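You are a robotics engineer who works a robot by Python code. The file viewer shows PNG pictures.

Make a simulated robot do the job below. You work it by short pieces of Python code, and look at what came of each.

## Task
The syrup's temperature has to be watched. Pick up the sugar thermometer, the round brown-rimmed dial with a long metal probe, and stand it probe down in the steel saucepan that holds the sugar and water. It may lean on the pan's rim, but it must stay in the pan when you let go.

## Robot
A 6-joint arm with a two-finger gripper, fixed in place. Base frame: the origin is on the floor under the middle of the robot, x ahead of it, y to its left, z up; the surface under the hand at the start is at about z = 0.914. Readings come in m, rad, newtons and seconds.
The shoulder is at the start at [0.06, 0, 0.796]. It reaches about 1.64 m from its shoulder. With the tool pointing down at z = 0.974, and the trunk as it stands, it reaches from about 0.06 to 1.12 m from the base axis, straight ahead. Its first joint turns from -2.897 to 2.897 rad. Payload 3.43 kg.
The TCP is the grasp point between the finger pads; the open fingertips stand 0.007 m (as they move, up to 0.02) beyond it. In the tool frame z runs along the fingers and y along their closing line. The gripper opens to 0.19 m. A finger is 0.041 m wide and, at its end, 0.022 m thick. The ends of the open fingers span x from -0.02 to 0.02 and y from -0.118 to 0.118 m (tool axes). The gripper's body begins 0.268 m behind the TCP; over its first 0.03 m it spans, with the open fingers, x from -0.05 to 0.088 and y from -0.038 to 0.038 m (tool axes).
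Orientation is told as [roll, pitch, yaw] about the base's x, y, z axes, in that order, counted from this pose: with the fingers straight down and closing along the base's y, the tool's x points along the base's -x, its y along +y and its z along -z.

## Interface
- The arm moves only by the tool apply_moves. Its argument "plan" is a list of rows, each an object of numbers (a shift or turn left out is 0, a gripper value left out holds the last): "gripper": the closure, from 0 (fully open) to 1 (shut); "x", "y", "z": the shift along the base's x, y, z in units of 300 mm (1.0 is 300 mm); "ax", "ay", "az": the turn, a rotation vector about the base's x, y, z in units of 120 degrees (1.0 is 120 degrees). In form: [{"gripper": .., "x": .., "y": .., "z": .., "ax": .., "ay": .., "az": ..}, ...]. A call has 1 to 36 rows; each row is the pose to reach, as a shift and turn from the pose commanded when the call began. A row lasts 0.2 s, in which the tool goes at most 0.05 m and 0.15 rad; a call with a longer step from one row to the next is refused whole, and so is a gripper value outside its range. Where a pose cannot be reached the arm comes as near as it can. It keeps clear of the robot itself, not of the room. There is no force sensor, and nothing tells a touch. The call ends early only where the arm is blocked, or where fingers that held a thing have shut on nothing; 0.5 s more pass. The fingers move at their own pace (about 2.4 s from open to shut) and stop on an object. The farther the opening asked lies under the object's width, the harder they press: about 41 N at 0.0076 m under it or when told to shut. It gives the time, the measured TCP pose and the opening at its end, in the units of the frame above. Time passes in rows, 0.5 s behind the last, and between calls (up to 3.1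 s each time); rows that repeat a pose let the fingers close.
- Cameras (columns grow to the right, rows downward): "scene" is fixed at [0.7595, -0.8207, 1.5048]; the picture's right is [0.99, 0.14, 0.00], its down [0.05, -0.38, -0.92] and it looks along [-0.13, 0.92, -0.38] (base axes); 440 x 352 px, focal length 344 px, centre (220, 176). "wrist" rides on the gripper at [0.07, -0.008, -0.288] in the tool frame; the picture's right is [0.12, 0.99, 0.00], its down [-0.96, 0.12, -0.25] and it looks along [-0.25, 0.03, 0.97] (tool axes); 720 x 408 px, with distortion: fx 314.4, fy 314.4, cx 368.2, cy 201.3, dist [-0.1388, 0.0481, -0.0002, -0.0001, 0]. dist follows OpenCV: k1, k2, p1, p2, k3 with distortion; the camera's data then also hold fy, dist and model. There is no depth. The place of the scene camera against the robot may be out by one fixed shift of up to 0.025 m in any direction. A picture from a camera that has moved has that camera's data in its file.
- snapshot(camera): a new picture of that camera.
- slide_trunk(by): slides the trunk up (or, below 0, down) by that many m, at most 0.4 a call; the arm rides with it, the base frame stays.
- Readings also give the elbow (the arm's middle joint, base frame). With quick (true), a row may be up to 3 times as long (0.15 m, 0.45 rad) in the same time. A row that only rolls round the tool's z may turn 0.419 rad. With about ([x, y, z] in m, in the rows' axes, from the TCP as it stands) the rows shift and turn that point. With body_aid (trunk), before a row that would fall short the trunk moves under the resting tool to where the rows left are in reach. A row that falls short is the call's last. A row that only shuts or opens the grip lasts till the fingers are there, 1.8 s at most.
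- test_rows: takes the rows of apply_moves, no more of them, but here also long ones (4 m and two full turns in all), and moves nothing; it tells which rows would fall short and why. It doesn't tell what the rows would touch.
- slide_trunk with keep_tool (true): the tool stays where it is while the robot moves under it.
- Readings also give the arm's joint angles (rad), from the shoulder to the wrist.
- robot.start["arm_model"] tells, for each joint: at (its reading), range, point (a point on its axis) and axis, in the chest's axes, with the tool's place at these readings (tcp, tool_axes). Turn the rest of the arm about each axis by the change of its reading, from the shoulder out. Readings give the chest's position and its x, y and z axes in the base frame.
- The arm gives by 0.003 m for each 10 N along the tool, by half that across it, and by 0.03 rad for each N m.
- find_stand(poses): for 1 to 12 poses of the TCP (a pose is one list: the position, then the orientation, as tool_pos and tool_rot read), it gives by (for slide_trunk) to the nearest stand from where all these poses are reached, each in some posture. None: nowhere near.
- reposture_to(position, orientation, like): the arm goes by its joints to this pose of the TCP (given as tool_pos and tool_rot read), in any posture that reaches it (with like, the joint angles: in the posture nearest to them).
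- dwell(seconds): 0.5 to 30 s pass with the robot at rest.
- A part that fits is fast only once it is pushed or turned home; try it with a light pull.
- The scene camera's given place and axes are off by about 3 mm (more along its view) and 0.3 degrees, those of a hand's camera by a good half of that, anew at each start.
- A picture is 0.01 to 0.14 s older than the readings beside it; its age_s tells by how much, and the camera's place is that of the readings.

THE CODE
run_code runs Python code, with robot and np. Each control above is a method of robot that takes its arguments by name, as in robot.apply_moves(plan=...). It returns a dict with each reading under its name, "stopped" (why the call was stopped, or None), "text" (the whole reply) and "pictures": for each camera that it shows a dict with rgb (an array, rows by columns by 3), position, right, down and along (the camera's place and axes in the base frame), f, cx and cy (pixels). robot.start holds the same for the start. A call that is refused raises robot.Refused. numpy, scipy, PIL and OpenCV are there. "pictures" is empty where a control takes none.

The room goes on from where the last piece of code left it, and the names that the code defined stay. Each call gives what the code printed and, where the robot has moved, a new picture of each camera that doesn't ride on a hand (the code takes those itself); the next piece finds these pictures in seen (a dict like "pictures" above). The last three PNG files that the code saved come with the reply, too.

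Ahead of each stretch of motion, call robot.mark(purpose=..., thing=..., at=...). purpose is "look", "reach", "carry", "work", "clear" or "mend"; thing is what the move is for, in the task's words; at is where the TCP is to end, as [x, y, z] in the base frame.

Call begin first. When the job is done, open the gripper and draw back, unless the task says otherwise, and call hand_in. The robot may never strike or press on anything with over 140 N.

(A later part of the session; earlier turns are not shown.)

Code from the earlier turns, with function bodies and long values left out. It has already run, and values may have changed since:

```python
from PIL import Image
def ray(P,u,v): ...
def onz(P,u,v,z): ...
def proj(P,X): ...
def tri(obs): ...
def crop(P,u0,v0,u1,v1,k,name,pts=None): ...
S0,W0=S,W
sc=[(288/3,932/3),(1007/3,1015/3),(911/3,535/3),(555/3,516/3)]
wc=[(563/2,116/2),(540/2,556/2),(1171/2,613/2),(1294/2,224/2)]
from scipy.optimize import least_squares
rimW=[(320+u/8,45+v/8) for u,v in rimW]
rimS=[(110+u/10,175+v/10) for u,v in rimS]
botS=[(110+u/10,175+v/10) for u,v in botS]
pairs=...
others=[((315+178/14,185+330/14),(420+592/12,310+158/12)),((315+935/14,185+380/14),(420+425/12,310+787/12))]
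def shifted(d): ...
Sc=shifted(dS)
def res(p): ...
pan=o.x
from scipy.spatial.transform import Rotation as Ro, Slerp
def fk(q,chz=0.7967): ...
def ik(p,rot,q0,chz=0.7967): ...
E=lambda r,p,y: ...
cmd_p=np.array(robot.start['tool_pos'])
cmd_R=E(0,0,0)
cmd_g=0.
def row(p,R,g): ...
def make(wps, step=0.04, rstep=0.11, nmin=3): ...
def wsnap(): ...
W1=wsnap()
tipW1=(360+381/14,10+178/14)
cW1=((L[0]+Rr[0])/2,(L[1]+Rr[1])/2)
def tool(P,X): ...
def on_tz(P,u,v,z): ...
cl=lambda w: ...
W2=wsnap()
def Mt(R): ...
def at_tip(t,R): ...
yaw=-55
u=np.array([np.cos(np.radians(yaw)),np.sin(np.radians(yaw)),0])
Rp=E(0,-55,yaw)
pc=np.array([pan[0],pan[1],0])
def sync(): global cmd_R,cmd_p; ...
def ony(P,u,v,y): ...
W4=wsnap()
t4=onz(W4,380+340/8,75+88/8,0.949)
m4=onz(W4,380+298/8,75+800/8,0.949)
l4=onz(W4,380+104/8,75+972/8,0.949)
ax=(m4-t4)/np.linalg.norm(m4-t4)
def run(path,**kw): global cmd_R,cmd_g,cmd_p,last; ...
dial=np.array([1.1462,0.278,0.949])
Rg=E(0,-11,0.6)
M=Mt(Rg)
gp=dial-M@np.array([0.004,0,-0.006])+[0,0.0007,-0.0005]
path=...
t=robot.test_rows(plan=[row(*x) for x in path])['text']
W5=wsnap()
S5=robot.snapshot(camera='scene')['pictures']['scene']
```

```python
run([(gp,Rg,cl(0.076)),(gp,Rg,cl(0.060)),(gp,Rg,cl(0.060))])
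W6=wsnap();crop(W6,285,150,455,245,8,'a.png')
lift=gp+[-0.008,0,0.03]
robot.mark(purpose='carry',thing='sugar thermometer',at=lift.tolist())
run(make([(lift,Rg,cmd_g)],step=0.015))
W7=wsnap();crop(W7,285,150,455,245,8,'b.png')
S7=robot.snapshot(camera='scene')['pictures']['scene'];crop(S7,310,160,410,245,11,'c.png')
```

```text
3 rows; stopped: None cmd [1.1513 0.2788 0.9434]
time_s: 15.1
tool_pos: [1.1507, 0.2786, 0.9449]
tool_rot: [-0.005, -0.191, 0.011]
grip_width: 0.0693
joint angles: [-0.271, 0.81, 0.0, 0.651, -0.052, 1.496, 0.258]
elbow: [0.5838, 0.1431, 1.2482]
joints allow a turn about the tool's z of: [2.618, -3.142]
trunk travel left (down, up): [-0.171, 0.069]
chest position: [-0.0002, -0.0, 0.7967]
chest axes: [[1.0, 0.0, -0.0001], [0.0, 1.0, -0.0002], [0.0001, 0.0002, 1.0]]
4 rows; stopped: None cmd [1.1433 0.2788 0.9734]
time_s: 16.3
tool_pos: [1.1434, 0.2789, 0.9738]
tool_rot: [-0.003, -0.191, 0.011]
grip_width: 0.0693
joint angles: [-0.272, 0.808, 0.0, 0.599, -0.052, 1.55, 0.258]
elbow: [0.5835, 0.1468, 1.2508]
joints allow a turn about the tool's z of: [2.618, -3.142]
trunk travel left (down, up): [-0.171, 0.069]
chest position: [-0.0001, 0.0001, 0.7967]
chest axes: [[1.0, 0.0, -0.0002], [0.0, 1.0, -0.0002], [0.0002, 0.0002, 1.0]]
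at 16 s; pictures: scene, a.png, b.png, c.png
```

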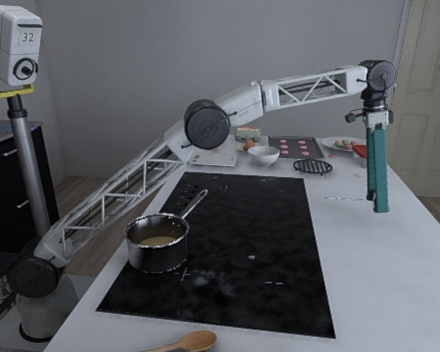

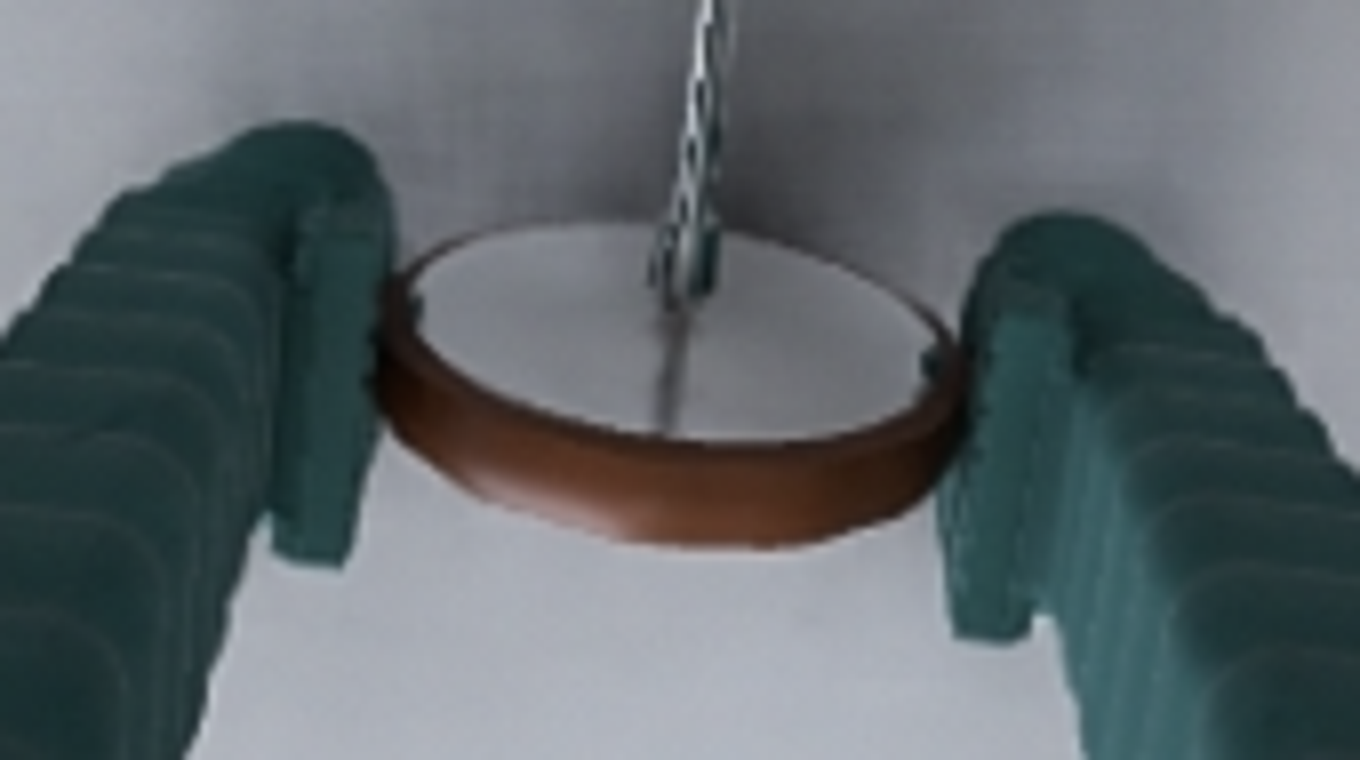

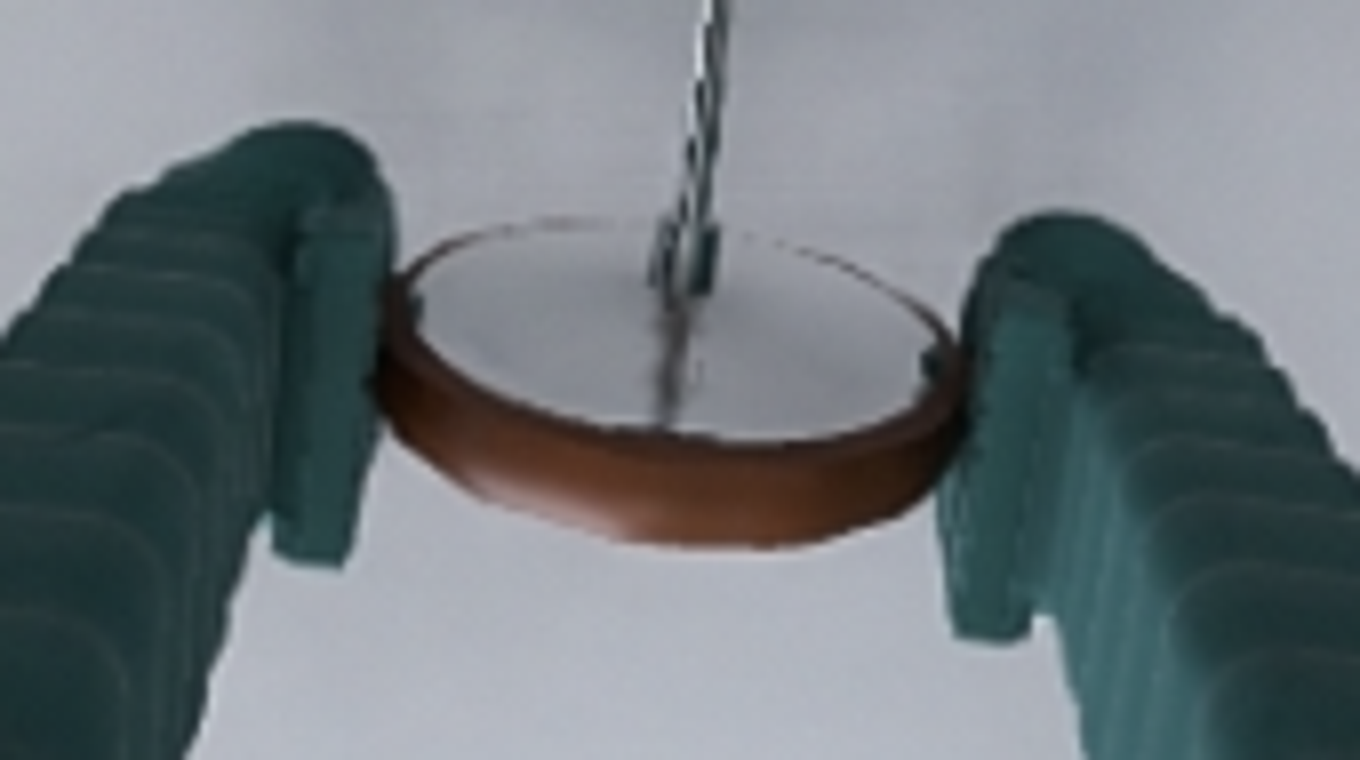

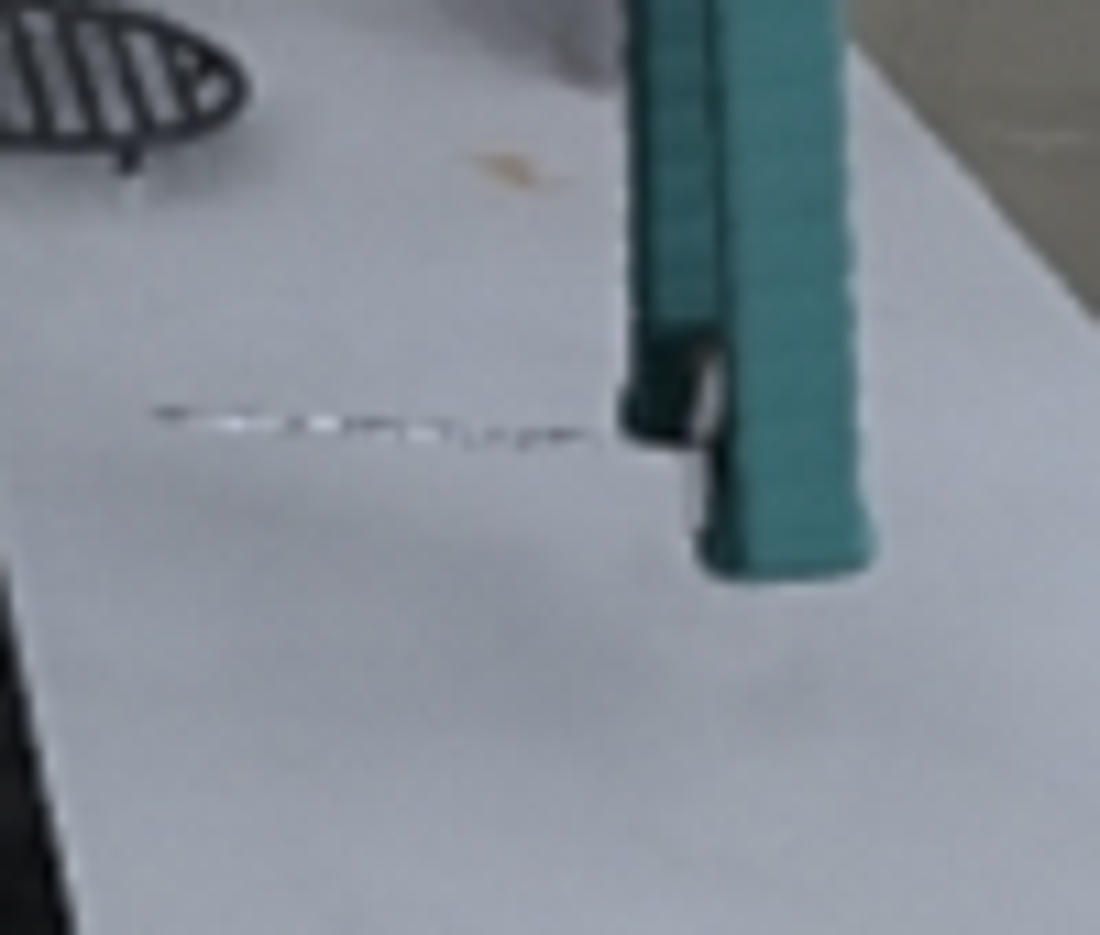

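```python
tipT=tool(W6,[0.974,0.2765,0.9495]);dialT=tool(W6,[1.146,0.2785,0.9495]);print(tipT,dialT)
prep=at_tip(pc-0.05*u+[0,0,1.03],Rp) if np.ndim(u)==1 else None
print(u,prep)
wps=[(cmd_p+[-0.025,0,0.05],E(0,-13,0),cmd_g),
     (np.array([0.9,0.14,1.16]),E(0,-32,-22),cmd_g),
     (prep+[0.06,0.03,0.04],E(0,-52,-50),cmd_g),
     (prep,Rp,cmd_g)]
path=make(wps,step=0.034)
for p,R,g_ in path[::2]: print((p+Mt(R)@tipT).round(3),end=' ')
t=robot.test_rows(plan=[row(*x) for x in path])['text'];print(t)
assert 'every row' in t
robot.mark(purpose='carry',thing='sugar thermometer',at=prep.tolist())
run(path)
W8=wsnap();Image.fromarray(W8['rgb']).resize((1440,816),Image.LANCZOS).save('w.png')
S8=robot.snapshot(camera='scene')['pictures']['scene']
X=np.array([W8['tp']+W8['tR']@t for t in (tipT,dialT)]);print(X,proj(Sc,X))
crop(S8,110,140,230,285,8,'a.png',proj(Sc,X)-0.5)
crop(W8,285,150,455,245,8,'b.png')
```

```text
[ 0.17262561 -0.00034653 -0.03806232] [ 3.74206306e-03 -7.53380518e-05 -5.40844601e-03]
[ 0.57357644 -0.81915204  0.        ] [ 0.53024085 -0.11651788  1.14957497]
[0.964 0.277 0.983] [0.945 0.278 1.017] [0.907 0.276 1.05 ] [0.863 0.262 1.074] [0.816 0.241 1.092] [0.772 0.217 1.1  ] [0.73  0.193 1.1  ] [0.688 0.165 1.097] [0.646 0.133 1.094] [0.605 0.099 1.09 ] [0.564 0.065 1.086] [0.524 0.033 1.08 ] [0.485 0.006 1.066] [ 0.459 -0.008  1.034] every row is in reach
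28 rows; stopped: None cmd [ 0.5302 -0.1165  1.1496]
time_s: 22.2
tool_pos: [0.5299, -0.1166, 1.1495]
tool_rot: [-0.009, -0.96, -0.955]
grip_width: 0.0693
joint angles: [-0.532, -0.333, 0.0, 2.176, -0.99, 1.354, 1.751]
elbow: [-0.096, -0.0936, 1.4824]
joints allow a turn about the tool's z of: [1.222, -4.712]
trunk travel left (down, up): [-0.171, 0.069]
chest position: [-0.0003, -0.0001, 0.7967]
chest axes: [[1.0, 0.0, 0.0001], [0.0, 1.0, 0.0], [-0.0001, 0.0, 1.0]]
[[ 0.45470028 -0.01032978  1.02991696]
 [ 0.52607926 -0.11124644  1.14953665]] [[150.7841268  215.04983822]
 [162.33043603 192.9971331 ]]
at 22 s; pictures: scene, w.png, a.png, b.png
```

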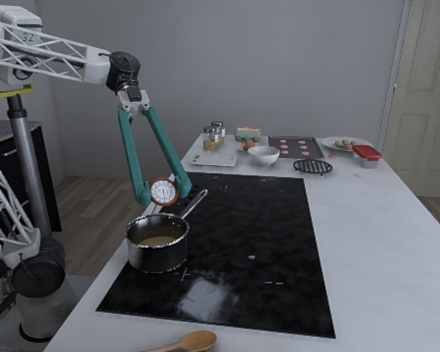

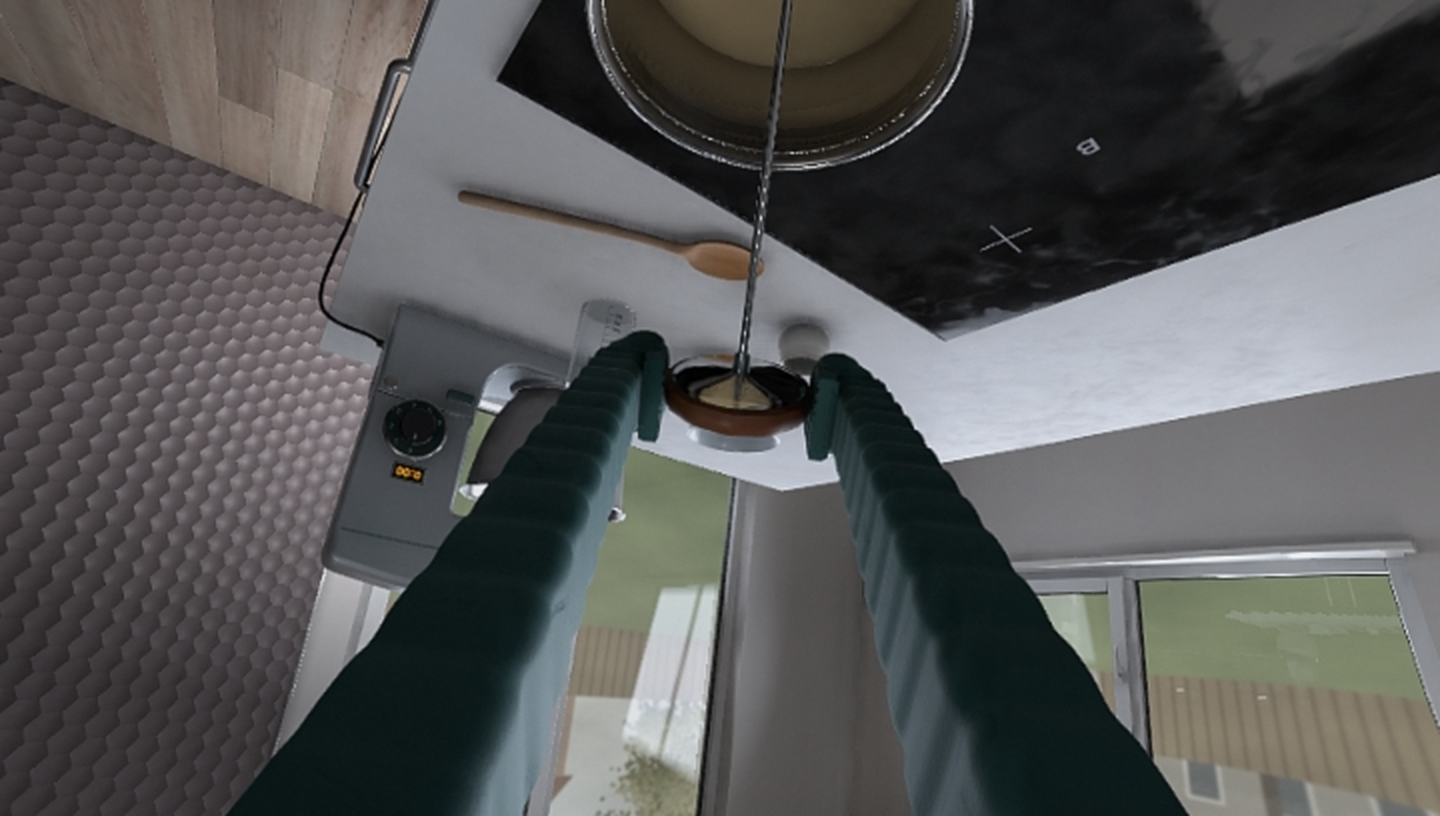

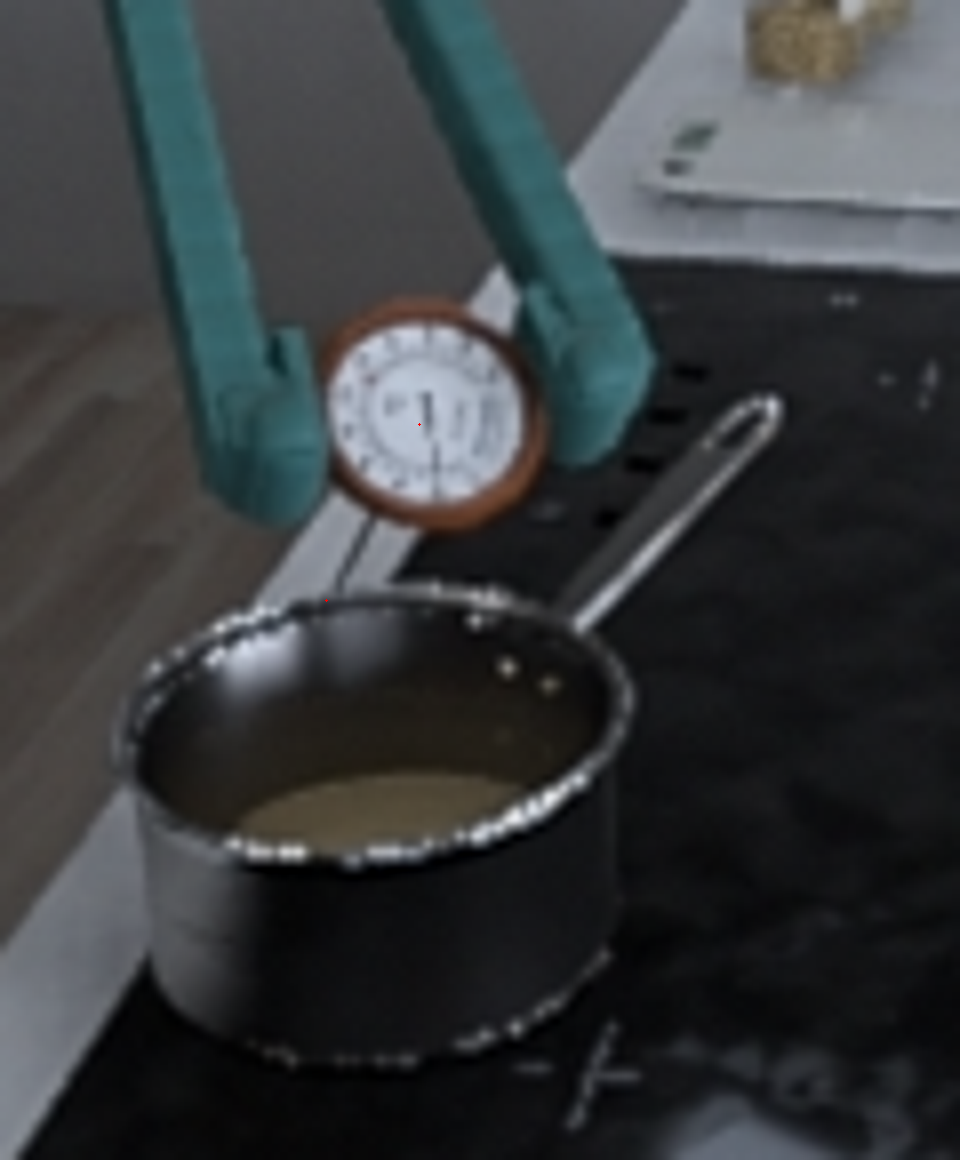

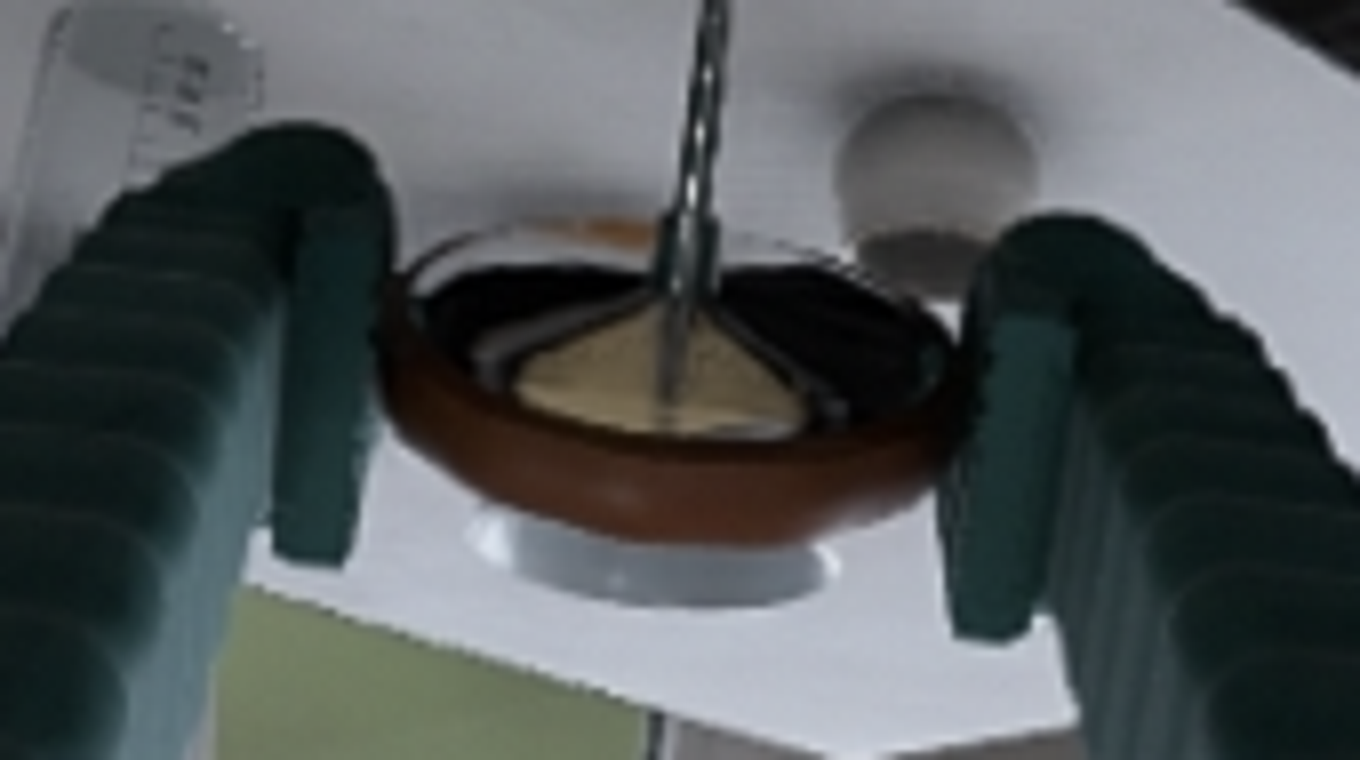

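```python
def circ(c,r,z,n=72):
    a=np.linspace(0,2*np.pi,n,endpoint=False);return np.c_[c[0]+r*np.cos(a),c[1]+r*np.sin(a),np.full(n,z)]
def bright(P,g=0.6):
    Q=dict(P);Q['rgb']=(255*(P['rgb']/255.)**g).astype(np.uint8);return Q
ims=[wsnap()['rgb'].astype(float) for _ in range(4)]
W8['rgb']=np.mean(ims,0).astype(np.uint8)
crop(bright(W8),285,0,495,100,7,'a.png')
crop(bright(W8),285,0,495,100,7,'b.png',proj(W8,np.r_[circ(pan,pan[3],pan[2]),circ(pan,0.078,0.922)])-0.5)
crop(bright(W0),325,52,425,155,11,'c.png')
print(tri([(W8,497/2,80/2),(W0,*wc[0])]),tri([(W8,943/2,341/2),(W0,*wc[1])]),tri([(W8,1006/2,239/2),(W0,667/2,477/2)]),tri([(W8,1088/2,147/2),(W0,754/2,439/2)]))
```

```text
(array([ 0.40160834, -0.2630512 ,  0.91733017]), [array([0.7, 0.1]), array([-0.2, -0.5])]) (array([ 0.92805934, -0.2643911 ,  0.91480839]), [array([0.6, 0.1]), array([-0.4, -0.4])]) (array([ 0.79955705, -0.1120008 ,  0.91507882]), [array([0.9, 0.1]), array([-0.5, -0.4])]) (array([ 0.73965163, -0.0131431 ,  0.91436683]), [array([0.7, 0. ]), array([-0.3, -0.2])])
at 22 s; pictures: a.png, b.png, c.png
```

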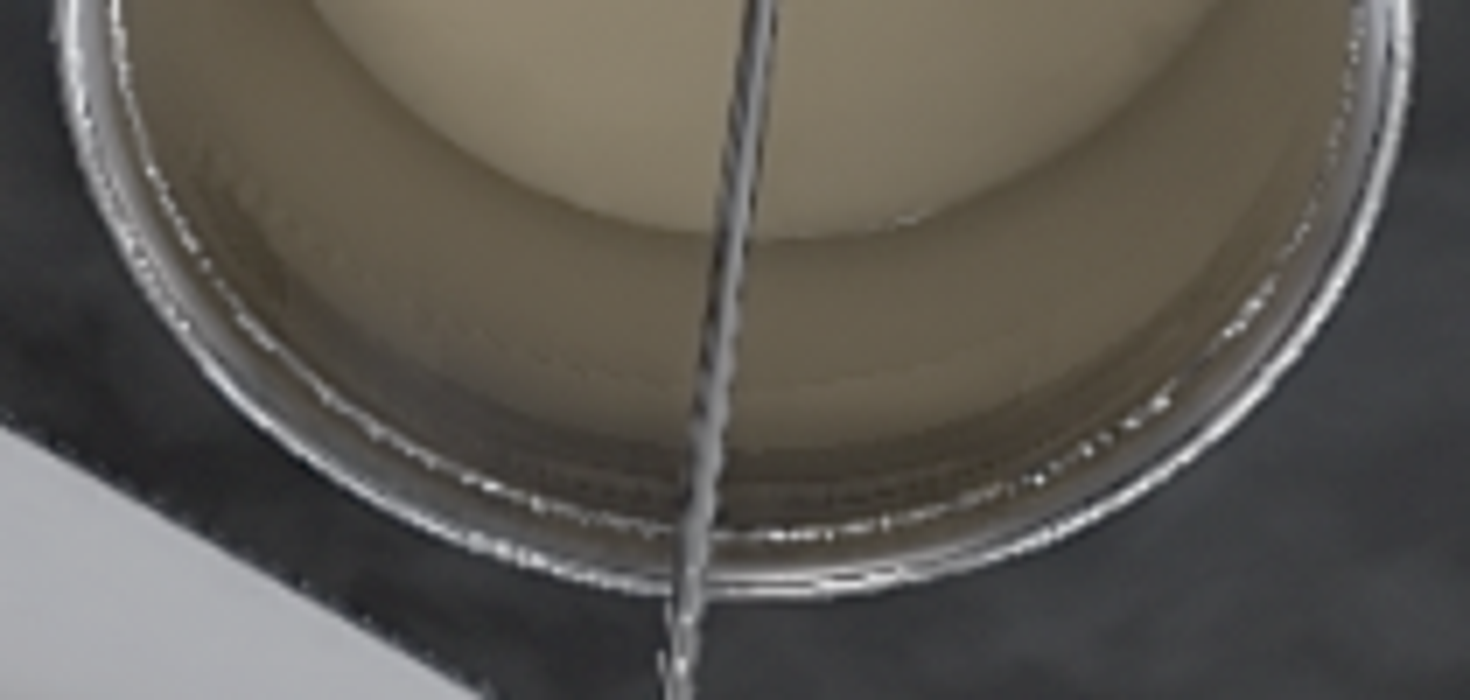

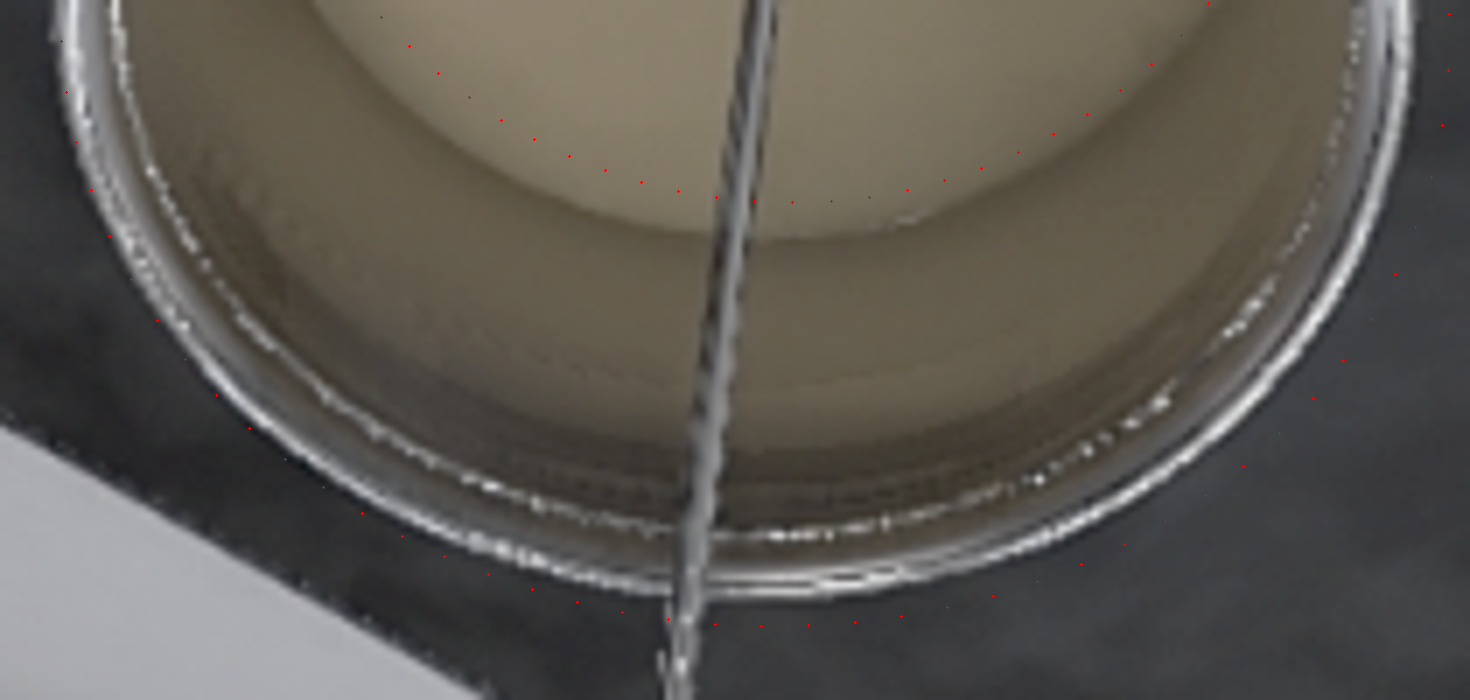

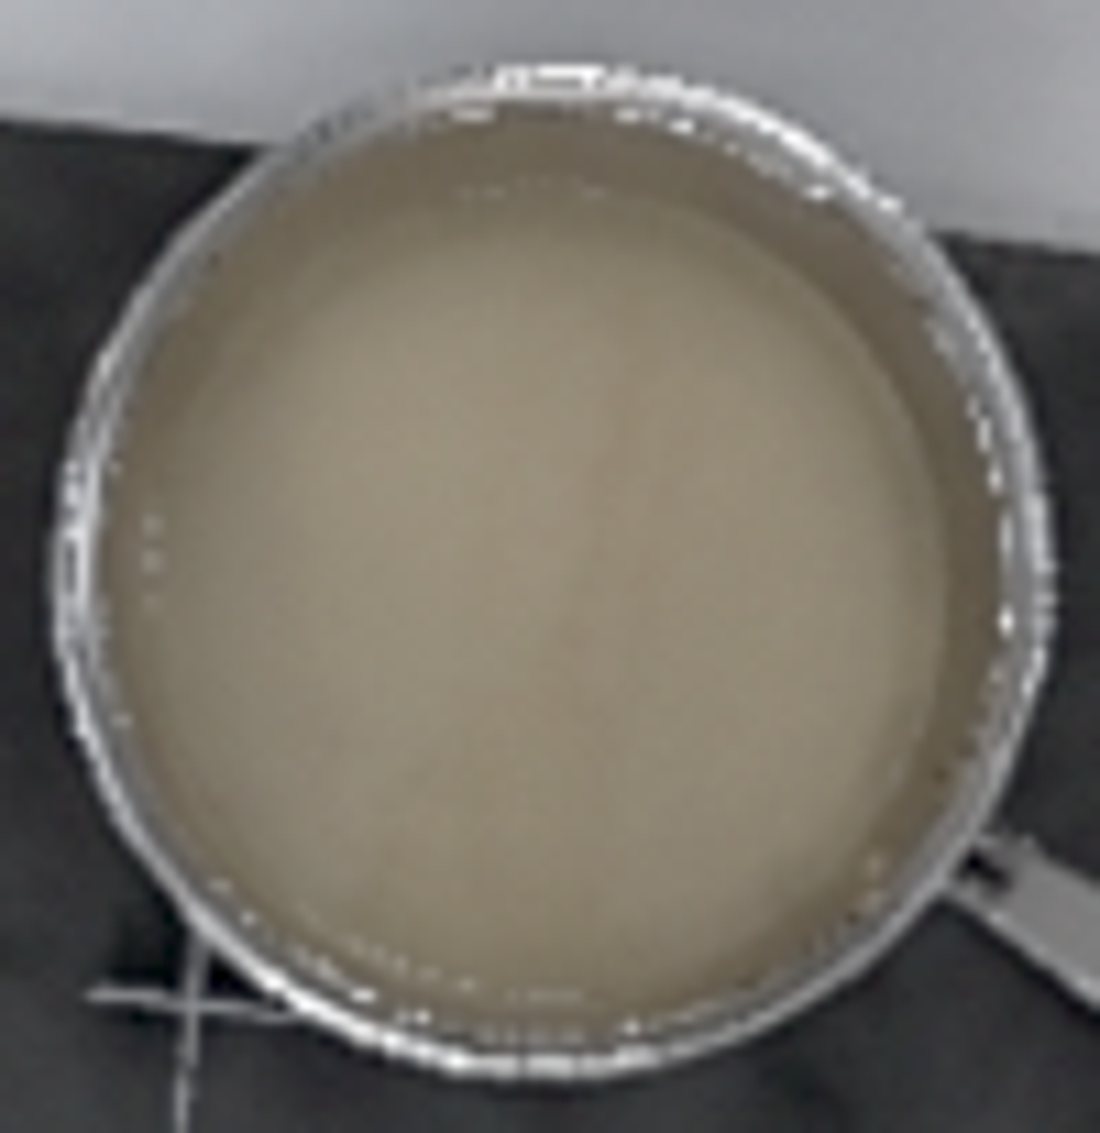

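```python
c8=lambda L:[(285+a/7,b/7) for a,b in L]
rim8=c8([(55,20),(75,155),(120,265),(200,378),(300,467),(430,540),(560,581),(740,603),(880,594),(1040,551),(1170,482),(1280,392),(1360,270),(1400,160),(1415,40)])
in8=c8([(117,30),(152,172),(203,265),(245,322),(330,398),(378,433),(488,485),(640,530),(790,536),(870,528),(1038,479),(1162,402),(1240,323),(1300,235),(1357,30)])
liq8=c8([(312,2),(380,92),(460,156),(560,205),(680,235),(800,240),(910,222),(1020,181),(1120,121),(1200,50),(1238,2)])
liq0=[(325+a/11,52+b/11) for a,b in [(540,184),(700,215),(820,300),(905,420),(945,570),(925,720),(545,996),(400,962),(152,555)]]
feats={'c0':[(W0,wc[0]),(W8,(497/2,80/2)),(S0,sc[0])],
'c1':[(W0,wc[1]),(W8,(943/2,341/2)),(S0,sc[1]),(W4,(105/2,125/2))],
'c2':[(W0,wc[2]),(S0,sc[2]),(W4,(1312/2,101/2)),(W1,(1362/2,56/2))],
'c3':[(W0,wc[3]),(S0,sc[3])],
'xA':[(W0,pairs[4][1]),(S0,pairs[4][0])],
'B':[(W0,pairs[5][1]),(S0,pairs[5][0]),(W8,(1088/2,147/2))],
'xB':[(W0,pairs[6][1]),(S0,pairs[6][0]),(W8,(1006/2,239/2))],
'xC':[(W0,pairs[7][1]),(S0,pairs[7][0])],
'st':[(W1,(1278/2,430/2)),(W2,(1402/2,454/2)),(W4,(1261/2,390/2)),(S0,(315+455/11,150+278/11))],
'tip':[(W1,tipW1),(W0,others[0][1]),(S0,others[0][0])],
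'han':[(S0,(110+968/10,175+148/10)),(W0,(320+1245/8,45+1005/8))]}
names=list(feats)
def adj(P,p):
    Q=dict(P);B=np.c_[P['right'],P['down'],P['along']]
    if 'dist' in P: d=B@p[0:3];r=p[3:6]
    else: d=p[6:9];r=p[9:12]
    B=B@Ro.from_rotvec(r).as_matrix();Q['position']=P['position']+d;Q['right'],Q['down'],Q['along']=B.T;return Q
dial8=W8['tp']+W8['tR']@dialT
def res(p):
    r=list(p[0:3]/0.002)+list(p[3:6]/0.003)+list(p[6:9]/0.015)+list(p[9:12]/0.005)
    for i,n in enumerate(names):
        X=p[17+3*i:20+3*i]
        for P,uv in feats[n]: r+=list((proj(adj(P,p),X)[0]-uv)/0.6)
        if i<8: r.append((X[2]-p[16])/0.0005)
        if n=='st': r.append((X[2]-0.914)/0.001)
        if n=='tip': r.append((X[2]-0.9495)/0.002)
    for P,L,s_ in ((W0,rimW,0.001),(S0,rimS,0.004),(W8,rim8,0.001)):
        Q=adj(P,p)
        for a,b in L: r.append((np.linalg.norm(onz(Q,a,b,p[14])[:2]-p[12:14])-p[15])/s_)
    r+=list((proj(adj(S0,p),dial8)[0]-[110+430/8,140+414/8])/0.7)
    r+=list((proj(adj(W8,p),dial8)[0]-[285+673/8,150+370/8])/[0.6,1.5])
    return r
p0=np.r_[np.zeros(12),pan,0.918,np.concatenate([tri([(P,*uv) for P,uv in feats[n]])[0] for n in names])]
o=least_squares(res,p0,loss='soft_l1');pb=o.x;print(pb[:17].round(4),np.sqrt(np.mean(o.fun**2)))
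A8,A0,AS=adj(W8,pb),adj(W0,pb),adj(S0,pb)
def fitc(obs,z0):
    f=lambda p:[np.linalg.norm(onz(P,a,b,p[2])[:2]-p[:2])-p[3] for P,L in obs for a,b in L]
    o=least_squares(f,[0.48,-0.05,z0,0.08]);return o.x.round(4),np.abs(o.fun).max().round(4)
print('rim raw',fitc([(W0,rimW),(W8,rim8)],1),'adj',fitc([(A0,rimW),(A8,rim8)],1))
print('liq raw',fitc([(W0,liq0),(W8,liq8)],.93),'adj',fitc([(A0,liq0),(A8,liq8)],.93))
for z in (0.995,1.0,1.005): print(z,[np.linalg.norm(onz(A8,a,b,z)[:2]-pb[12:14]).round(4).item() for a,b in in8])
for z in (0.918,0.922,0.926): print(z,[np.linalg.norm(onz(AS,a,b,z)[:2]-pb[12:14]).round(4).item() for a,b in botS])
A1=adj(W1,pb);print(onz(A1,*tipW1,0.9495),onz(A1,*cW1,0.9495),onz(A1,330+640/18,155+560/18,0.9845),onz(A1,330+620/18,155+710/18,0.9835))
```

```text
[ 7.0000e-04 -1.0000e-04 -2.0000e-03  2.6000e-03 -2.2000e-03  3.7000e-03
  2.5000e-03 -4.3000e-03 -8.5000e-03 -6.0000e-04 -1.6000e-03 -3.9000e-03
  4.8140e-01 -5.1200e-02  1.0068e+00  8.7500e-02  9.1370e-01] 0.48816321728456885
rim raw (array([ 0.4827, -0.052 ,  1.0085,  0.0869]), np.float64(0.0018)) adj (array([ 0.4814, -0.0512,  1.0068,  0.0875]), np.float64(0.001))
liq raw (array([ 0.4821, -0.0513,  0.9352,  0.0774]), np.float64(0.0018)) adj (array([ 0.4809, -0.0501,  0.9337,  0.0777]), np.float64(0.002))
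0.995 [0.0816, 0.0826, 0.0831, 0.0838, 0.0838, 0.0843, 0.0837, 0.0846, 0.084, 0.084, 0.084, 0.0832, 0.0824, 0.082, 0.081]
1.0 [0.0802, 0.0802, 0.0799, 0.0801, 0.0795, 0.0797, 0.0787, 0.0792, 0.0788, 0.079, 0.0796, 0.0797, 0.0796, 0.08, 0.0804]
1.005 [0.0789, 0.0779, 0.0769, 0.0766, 0.0753, 0.0751, 0.0737, 0.0739, 0.0735, 0.074, 0.0754, 0.0764, 0.0771, 0.0782, 0.0801]
0.918 [0.0811, 0.0771, 0.0747, 0.0734, 0.0727, 0.0745, 0.0782]
0.922 [0.0814, 0.0794, 0.079, 0.0785, 0.0776, 0.0781, 0.0801]
0.926 [0.0821, 0.082, 0.0835, 0.0837, 0.0825, 0.0819, 0.0824]
[0.97901344 0.25550719 0.9495    ] [1.15131234 0.25487684 0.9495    ] [1.14703825 0.25458291 0.9845    ] [1.15759184 0.25456988 0.9835    ]
at 22 s; pictures: none, as the robot has not moved
```

```python
for nm,P,uv in (('S5',W6,(315+105/11,160+500/11)),('S7',W7,(310+152/11,160+413/11)),('S8',W8,(110+333/8,140+592/8))):
    print(nm,proj(AS,P['tp']+P['tR']@tipT).round(1),np.round(uv,1))
line=np.array([W8['tp']+W8['tR']@(dialT+(tipT-dialT)*t) for t in np.linspace(0,1,50)])
pl=proj(A8,line)
for a,b in c8([(763,0),(716,380),(686,620)]): print(round(a,1),np.interp(b,pl[::-1,1],pl[::-1,0]).round(1))
pc=np.array([0.4815,-0.0512,0]);nrm=np.array([-u[1],u[0],0])
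off=np.degrees(np.arctan2(-(tipT-dialT)[2],(tipT-dialT)[0]));print(off)
def place(s,z,al):
    R=E(0,-(al+off),yaw);return at_tip(pc+s*u+[0,0,z],R),R
def rep(p,M):
    f=lambda X:np.array([(X-pc)@u,(X-pc)@nrm,X[2]]).round(4)
    a=(dialT-tipT)/np.linalg.norm(dialT-tipT);dn=np.array([a[2],0,-a[0]])
    print('tip',f(p+M@tipT),'dial',f(p+M@dialT),'back edge',f(p+M@(tipT+0.168*a+0.0355*dn)),'front edge',f(p+M@(tipT+0.179*a+0.0345*dn)),'finger corner',f(p+M@np.array([0.0205,0.046,0.018])))
for al in (43,42,41,40):
    p,R=place(-0.074,0.921,al);rep(p,Mt(R))
rep(W8['tp'],W8['tR']);rep(cmd_p,Mt(cmd_R))
```

```text
S5 [[325.3 205.1]] [324.5 205.5]
S7 [[324.1 197.4]] [323.8 197.5]
S8 [[151.8 213.6]] [151.6 214. ]
394.0 393.8
387.3 386.9
383.0 382.6
10.943183933183768
tip [-0.074  0.     0.921] dial [5.1800e-02 3.0000e-04 1.0383e+00] back edge [7.3100e-02 3.0000e-04 1.0096e+00] front edge [8.0400e-02 3.0000e-04 1.0178e+00] finger corner [0.0609 0.0463 1.011 ]
tip [-0.074  0.     0.921] dial [5.3800e-02 3.0000e-04 1.0361e+00] back edge [7.460e-02 3.000e-04 1.007e+00] front edge [8.2100e-02 3.0000e-04 1.0151e+00] finger corner [0.0624 0.0463 1.0086]
tip [-0.074  0.     0.921] dial [5.5800e-02 3.0000e-04 1.0338e+00] back edge [7.6100e-02 3.0000e-04 1.0044e+00] front edge [8.3700e-02 3.0000e-04 1.0124e+00] finger corner [0.0639 0.0463 1.0062]
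tip [-0.074  0.     0.921] dial [5.7800e-02 3.0000e-04 1.0316e+00] back edge [7.7500e-02 3.0000e-04 1.0018e+00] front edge [8.5300e-02 3.0000e-04 1.0096e+00] finger corner [0.0654 0.0463 1.0038]
tip [-0.0489  0.0015  1.0299] dial [0.0748 0.0021 1.1495] back edge [0.0966 0.0019 1.1212] front edge [0.1038 0.0019 1.1296] finger corner [0.0844 0.048  1.1221]
tip [-0.0487  0.0021  1.03  ] dial [0.0749 0.0024 1.1496] back edge [0.0967 0.0024 1.1213] front edge [0.1039 0.0024 1.1297] finger corner [0.0844 0.0485 1.1225]
at 22 s; pictures: none, as the robot has not moved
```

```python
pf,Rf=place(-0.0735,0.9205,41.8);pm,Rm=place(-0.066,0.945,43)
path=make([(pm,Rm,cmd_g),(pf,Rf,cmd_g)],step=0.016)
t=robot.test_rows(plan=[row(*x) for x in path])['text'];print(t)
assert 'every row' in t
robot.mark(purpose='carry',thing='sugar thermometer',at=pf.tolist())
run(path)
def avg(cam,n=4):
    Ps=[(wsnap() if cam=='wrist' else robot.snapshot(camera='scene')['pictures']['scene']) for _ in range(n)]
    P=Ps[-1];P['rgb']=np.mean([p['rgb'].astype(float) for p in Ps],0).astype(np.uint8);return P
W9=avg('wrist');S9=avg('scene');rep(W9['tp'],W9['tR'])
crop(bright(W9,0.7),240,0,500,245,5,'a.png')
crop(bright(S9,0.7),110,175,220,285,10,'b.png')
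crop(W9,285,150,455,245,8,'c.png')
```

```text
every row is in reach
10 rows; stopped: None cmd [ 0.5169 -0.1012  1.0349]
time_s: 24.7
tool_pos: [0.5149, -0.1015, 1.0362]
tool_rot: [-0.001, -0.912, -0.965]
grip_width: 0.0693
joint angles: [-0.557, -0.291, 0.0, 2.349, -0.986, 1.243, 1.939]
elbow: [-0.0746, -0.086, 1.4883]
joints allow a turn about the tool's z of: [1.047, -4.887]
trunk travel left (down, up): [-0.171, 0.069]
chest position: [-0.0003, -0.0001, 0.7967]
chest axes: [[1.0, -0.0001, 0.0], [0.0001, 1.0, 0.0], [0.0, 0.0, 1.0]]
tip [-0.0754 -0.0011  0.923 ] dial [ 0.0538 -0.0015  1.0366] back edge [ 0.0742 -0.0017  1.0072] front edge [ 0.0818 -0.0017  1.0153] finger corner [0.0623 0.0445 1.0089]
at 25 s; pictures: scene, a.png, b.png, c.png
```

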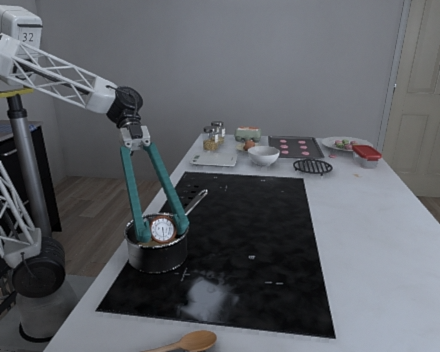

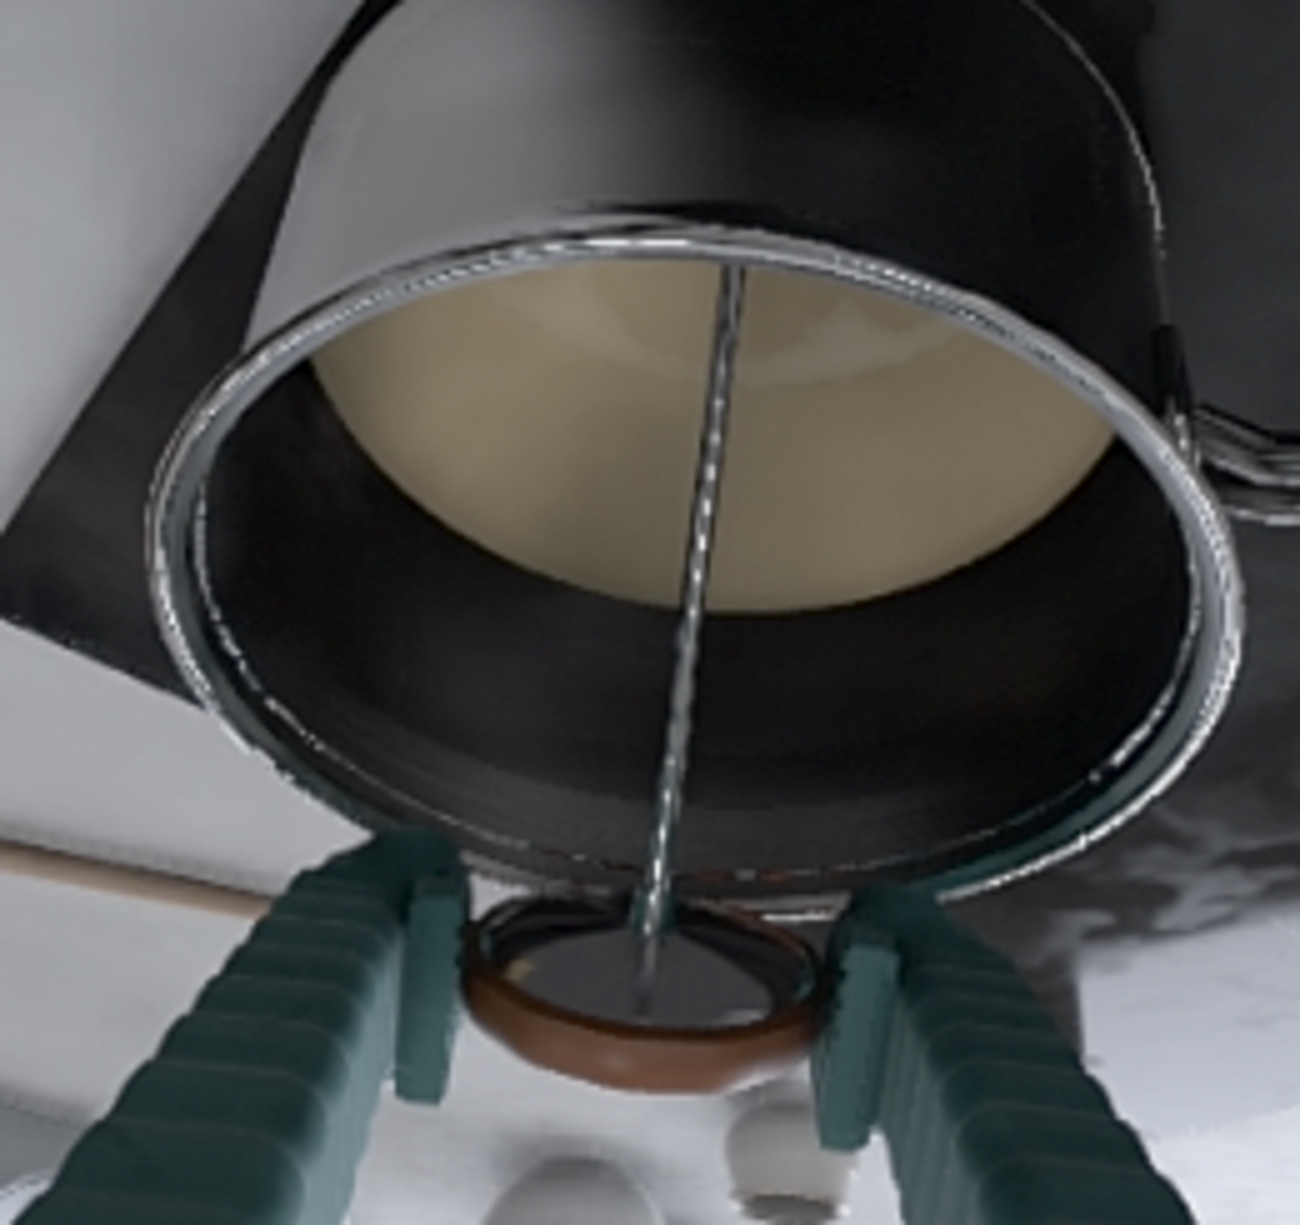

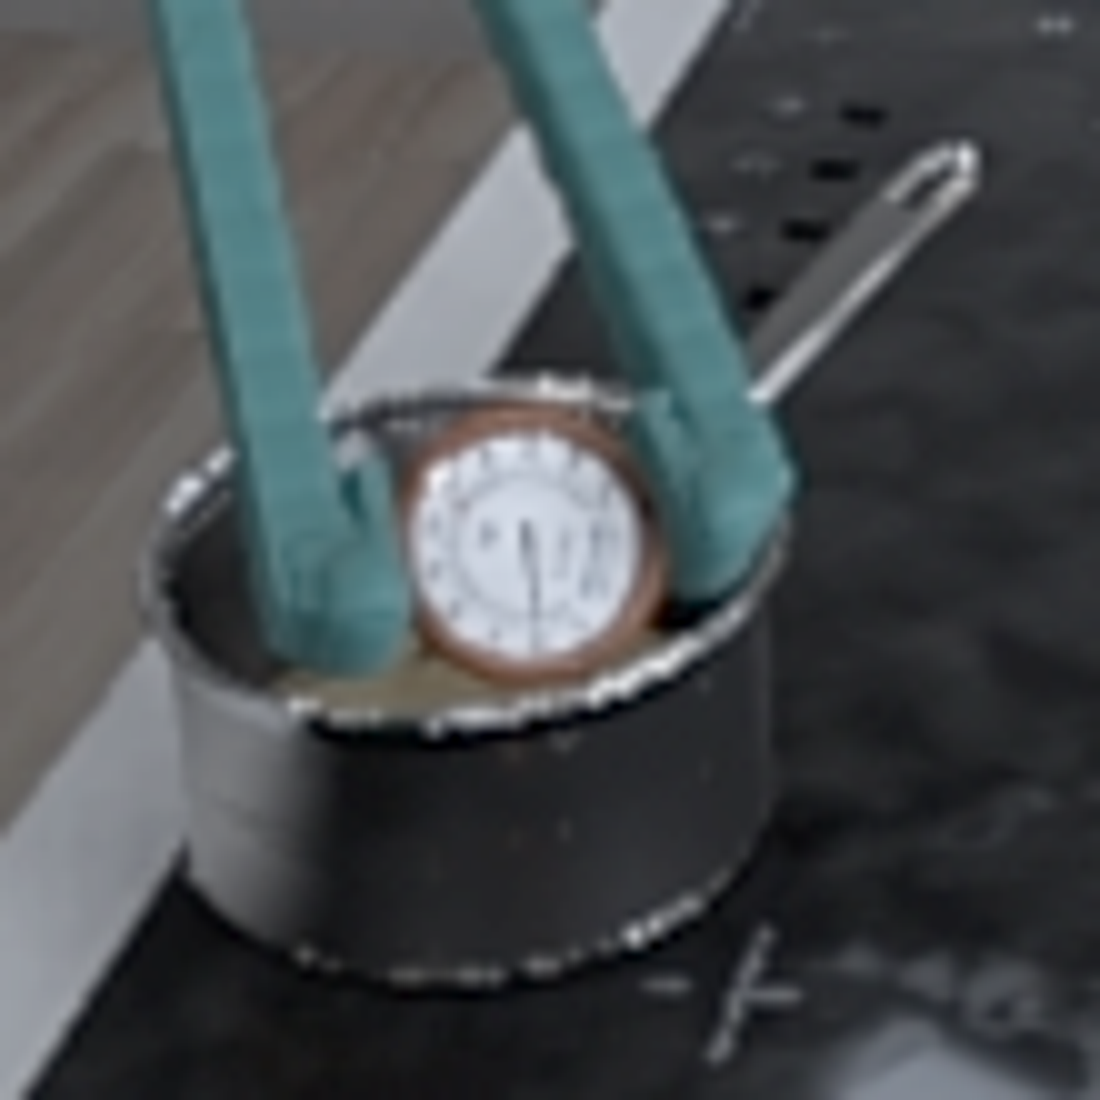

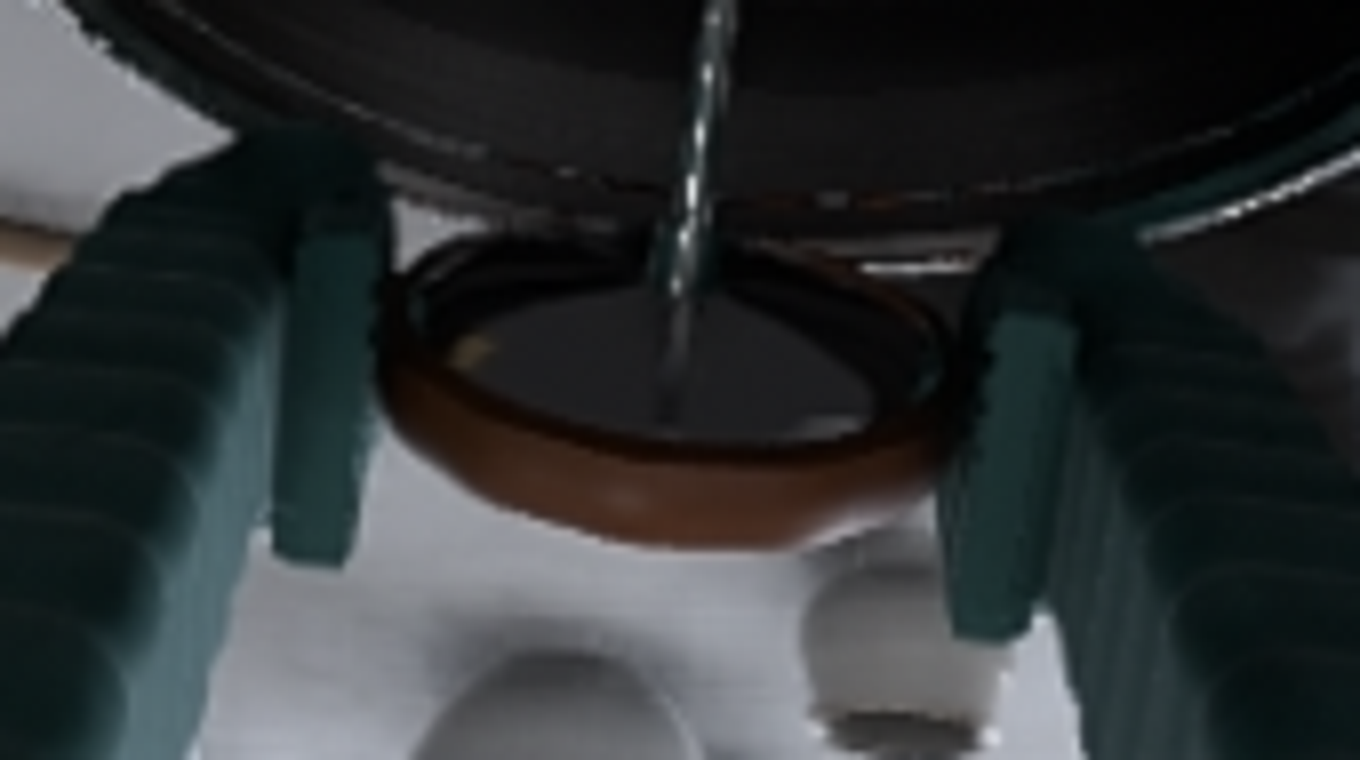

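```python
A9=adj(W9,pb);c9=lambda L:[(240+a/5,b/5) for a,b in L]
rim9=c9([(146,540),(165,455),(240,352),(370,283),(520,237),(680,224),(850,250),(1000,305),(1120,380),(1200,470),(1245,600),(1232,700),(1180,785),(1085,850),(970,897),(790,921),(365,838),(280,778),(205,705),(160,620)])
in9=c9([(200,505),(205,590),(240,665),(272,705),(318,742),(460,830),(580,858),(745,876),(870,868),(990,832),(1095,777),(1150,720),(1192,620)])
liq9=c9([(315,365),(360,455),(440,528),(550,585),(680,612),(800,613),(920,590),(1030,533),(1113,440)])
print('rim',fitc([(A9,rim9),(A0,rimW),(A8,rim8)],1),fitc([(A9,rim9),(A0,rimW)],1))
print('in',fitc([(A9,in9),(A8,in8)],1))
print('liq',fitc([(A9,liq9),(A0,liq0),(A8,liq8)],.93))
def fitz(P,L,z):
    X=np.array([onz(P,a,b,z)[:2] for a,b in L]);o=least_squares(lambda p:np.linalg.norm(X-p[:2],axis=1)-p[2],[.48,-.05,.08]);return o.x.round(4)
print(fitz(A9,rim9,1.006),fitz(A9,in9,1.0),fitz(A9,liq9,0.934))
line=np.array([W9['tp']+W9['tR']@(dialT+(tipT-dialT)*t) for t in np.linspace(0,1,50)]);pl=proj(A9,line)
for a,b in c9([(733,275),(695,600),(660,860)]): print(round(a,1),np.interp(b,pl[::-1,1],pl[::-1,0]).round(1))
for P in (W7,W8,W9):
    a=P['rgb'][200:224,364:374].astype(float).mean(1);print(((a[:,0]-a[:,2])/(a.sum(1)+10)*100).round().astype(int),a.mean(1).round().astype(int))
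im=np.concatenate([bright(P,0.6)['rgb'][170:225,325:415] for P in (W8,W9)],1)
Image.fromarray(im).resize((180*8,55*8),Image.BICUBIC).save('a.png')
im=np.concatenate([bright(P,0.6)['rgb'][185:280,120:212] for P in (S8,S9)],1)
Image.fromarray(im).resize((184*8,95*8),Image.BICUBIC).save('b.png')
```

```text
rim (array([ 0.482 , -0.051 ,  1.0059,  0.0878]), np.float64(0.002)) (array([ 0.4822, -0.0505,  1.0058,  0.0877]), np.float64(0.0016))
in (array([ 0.482 , -0.0513,  0.9981,  0.0807]), np.float64(0.0014))
liq (array([ 0.4811, -0.0499,  0.9338,  0.0776]), np.float64(0.0017))
[ 0.4825 -0.0499  0.0875] [ 0.4809 -0.0489  0.0798] [ 0.4811 -0.049   0.0779]
386.6 383.5
379.0 375.6
372.0 369.3
[-3 -3 -2 -1  4 15 21 24 25 27 27 27 24 22 22 22 21 13  3 -1 -2 -2 -2 -2] [118 124 129 114  56  42  42  46  53  54  55  56  62  69  74  75  75  84
 149 187 182 181 181 181]
[11 10 10  8 15 33 35 28 22 22 22 22 23 25 26 27 24 12  1 -3 -5 -5 -5 -5] [ 80  93  93  96  42  16  18  28  44  44  45  46  46  46  46  46  46  56
  94 102 102 103 104 106]
[-2 -2 -2 -1  3 19 39 36 20 20 21 21 21 23 25 25 24 17  5  0 -2 -2 -2 -2] [ 27  28  27  31  32  15  11  17  42  47  48  49  49  49  48  49  50  56
 100 161 156 156 157 157]
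at 25 s; pictures: a.png, b.png
```

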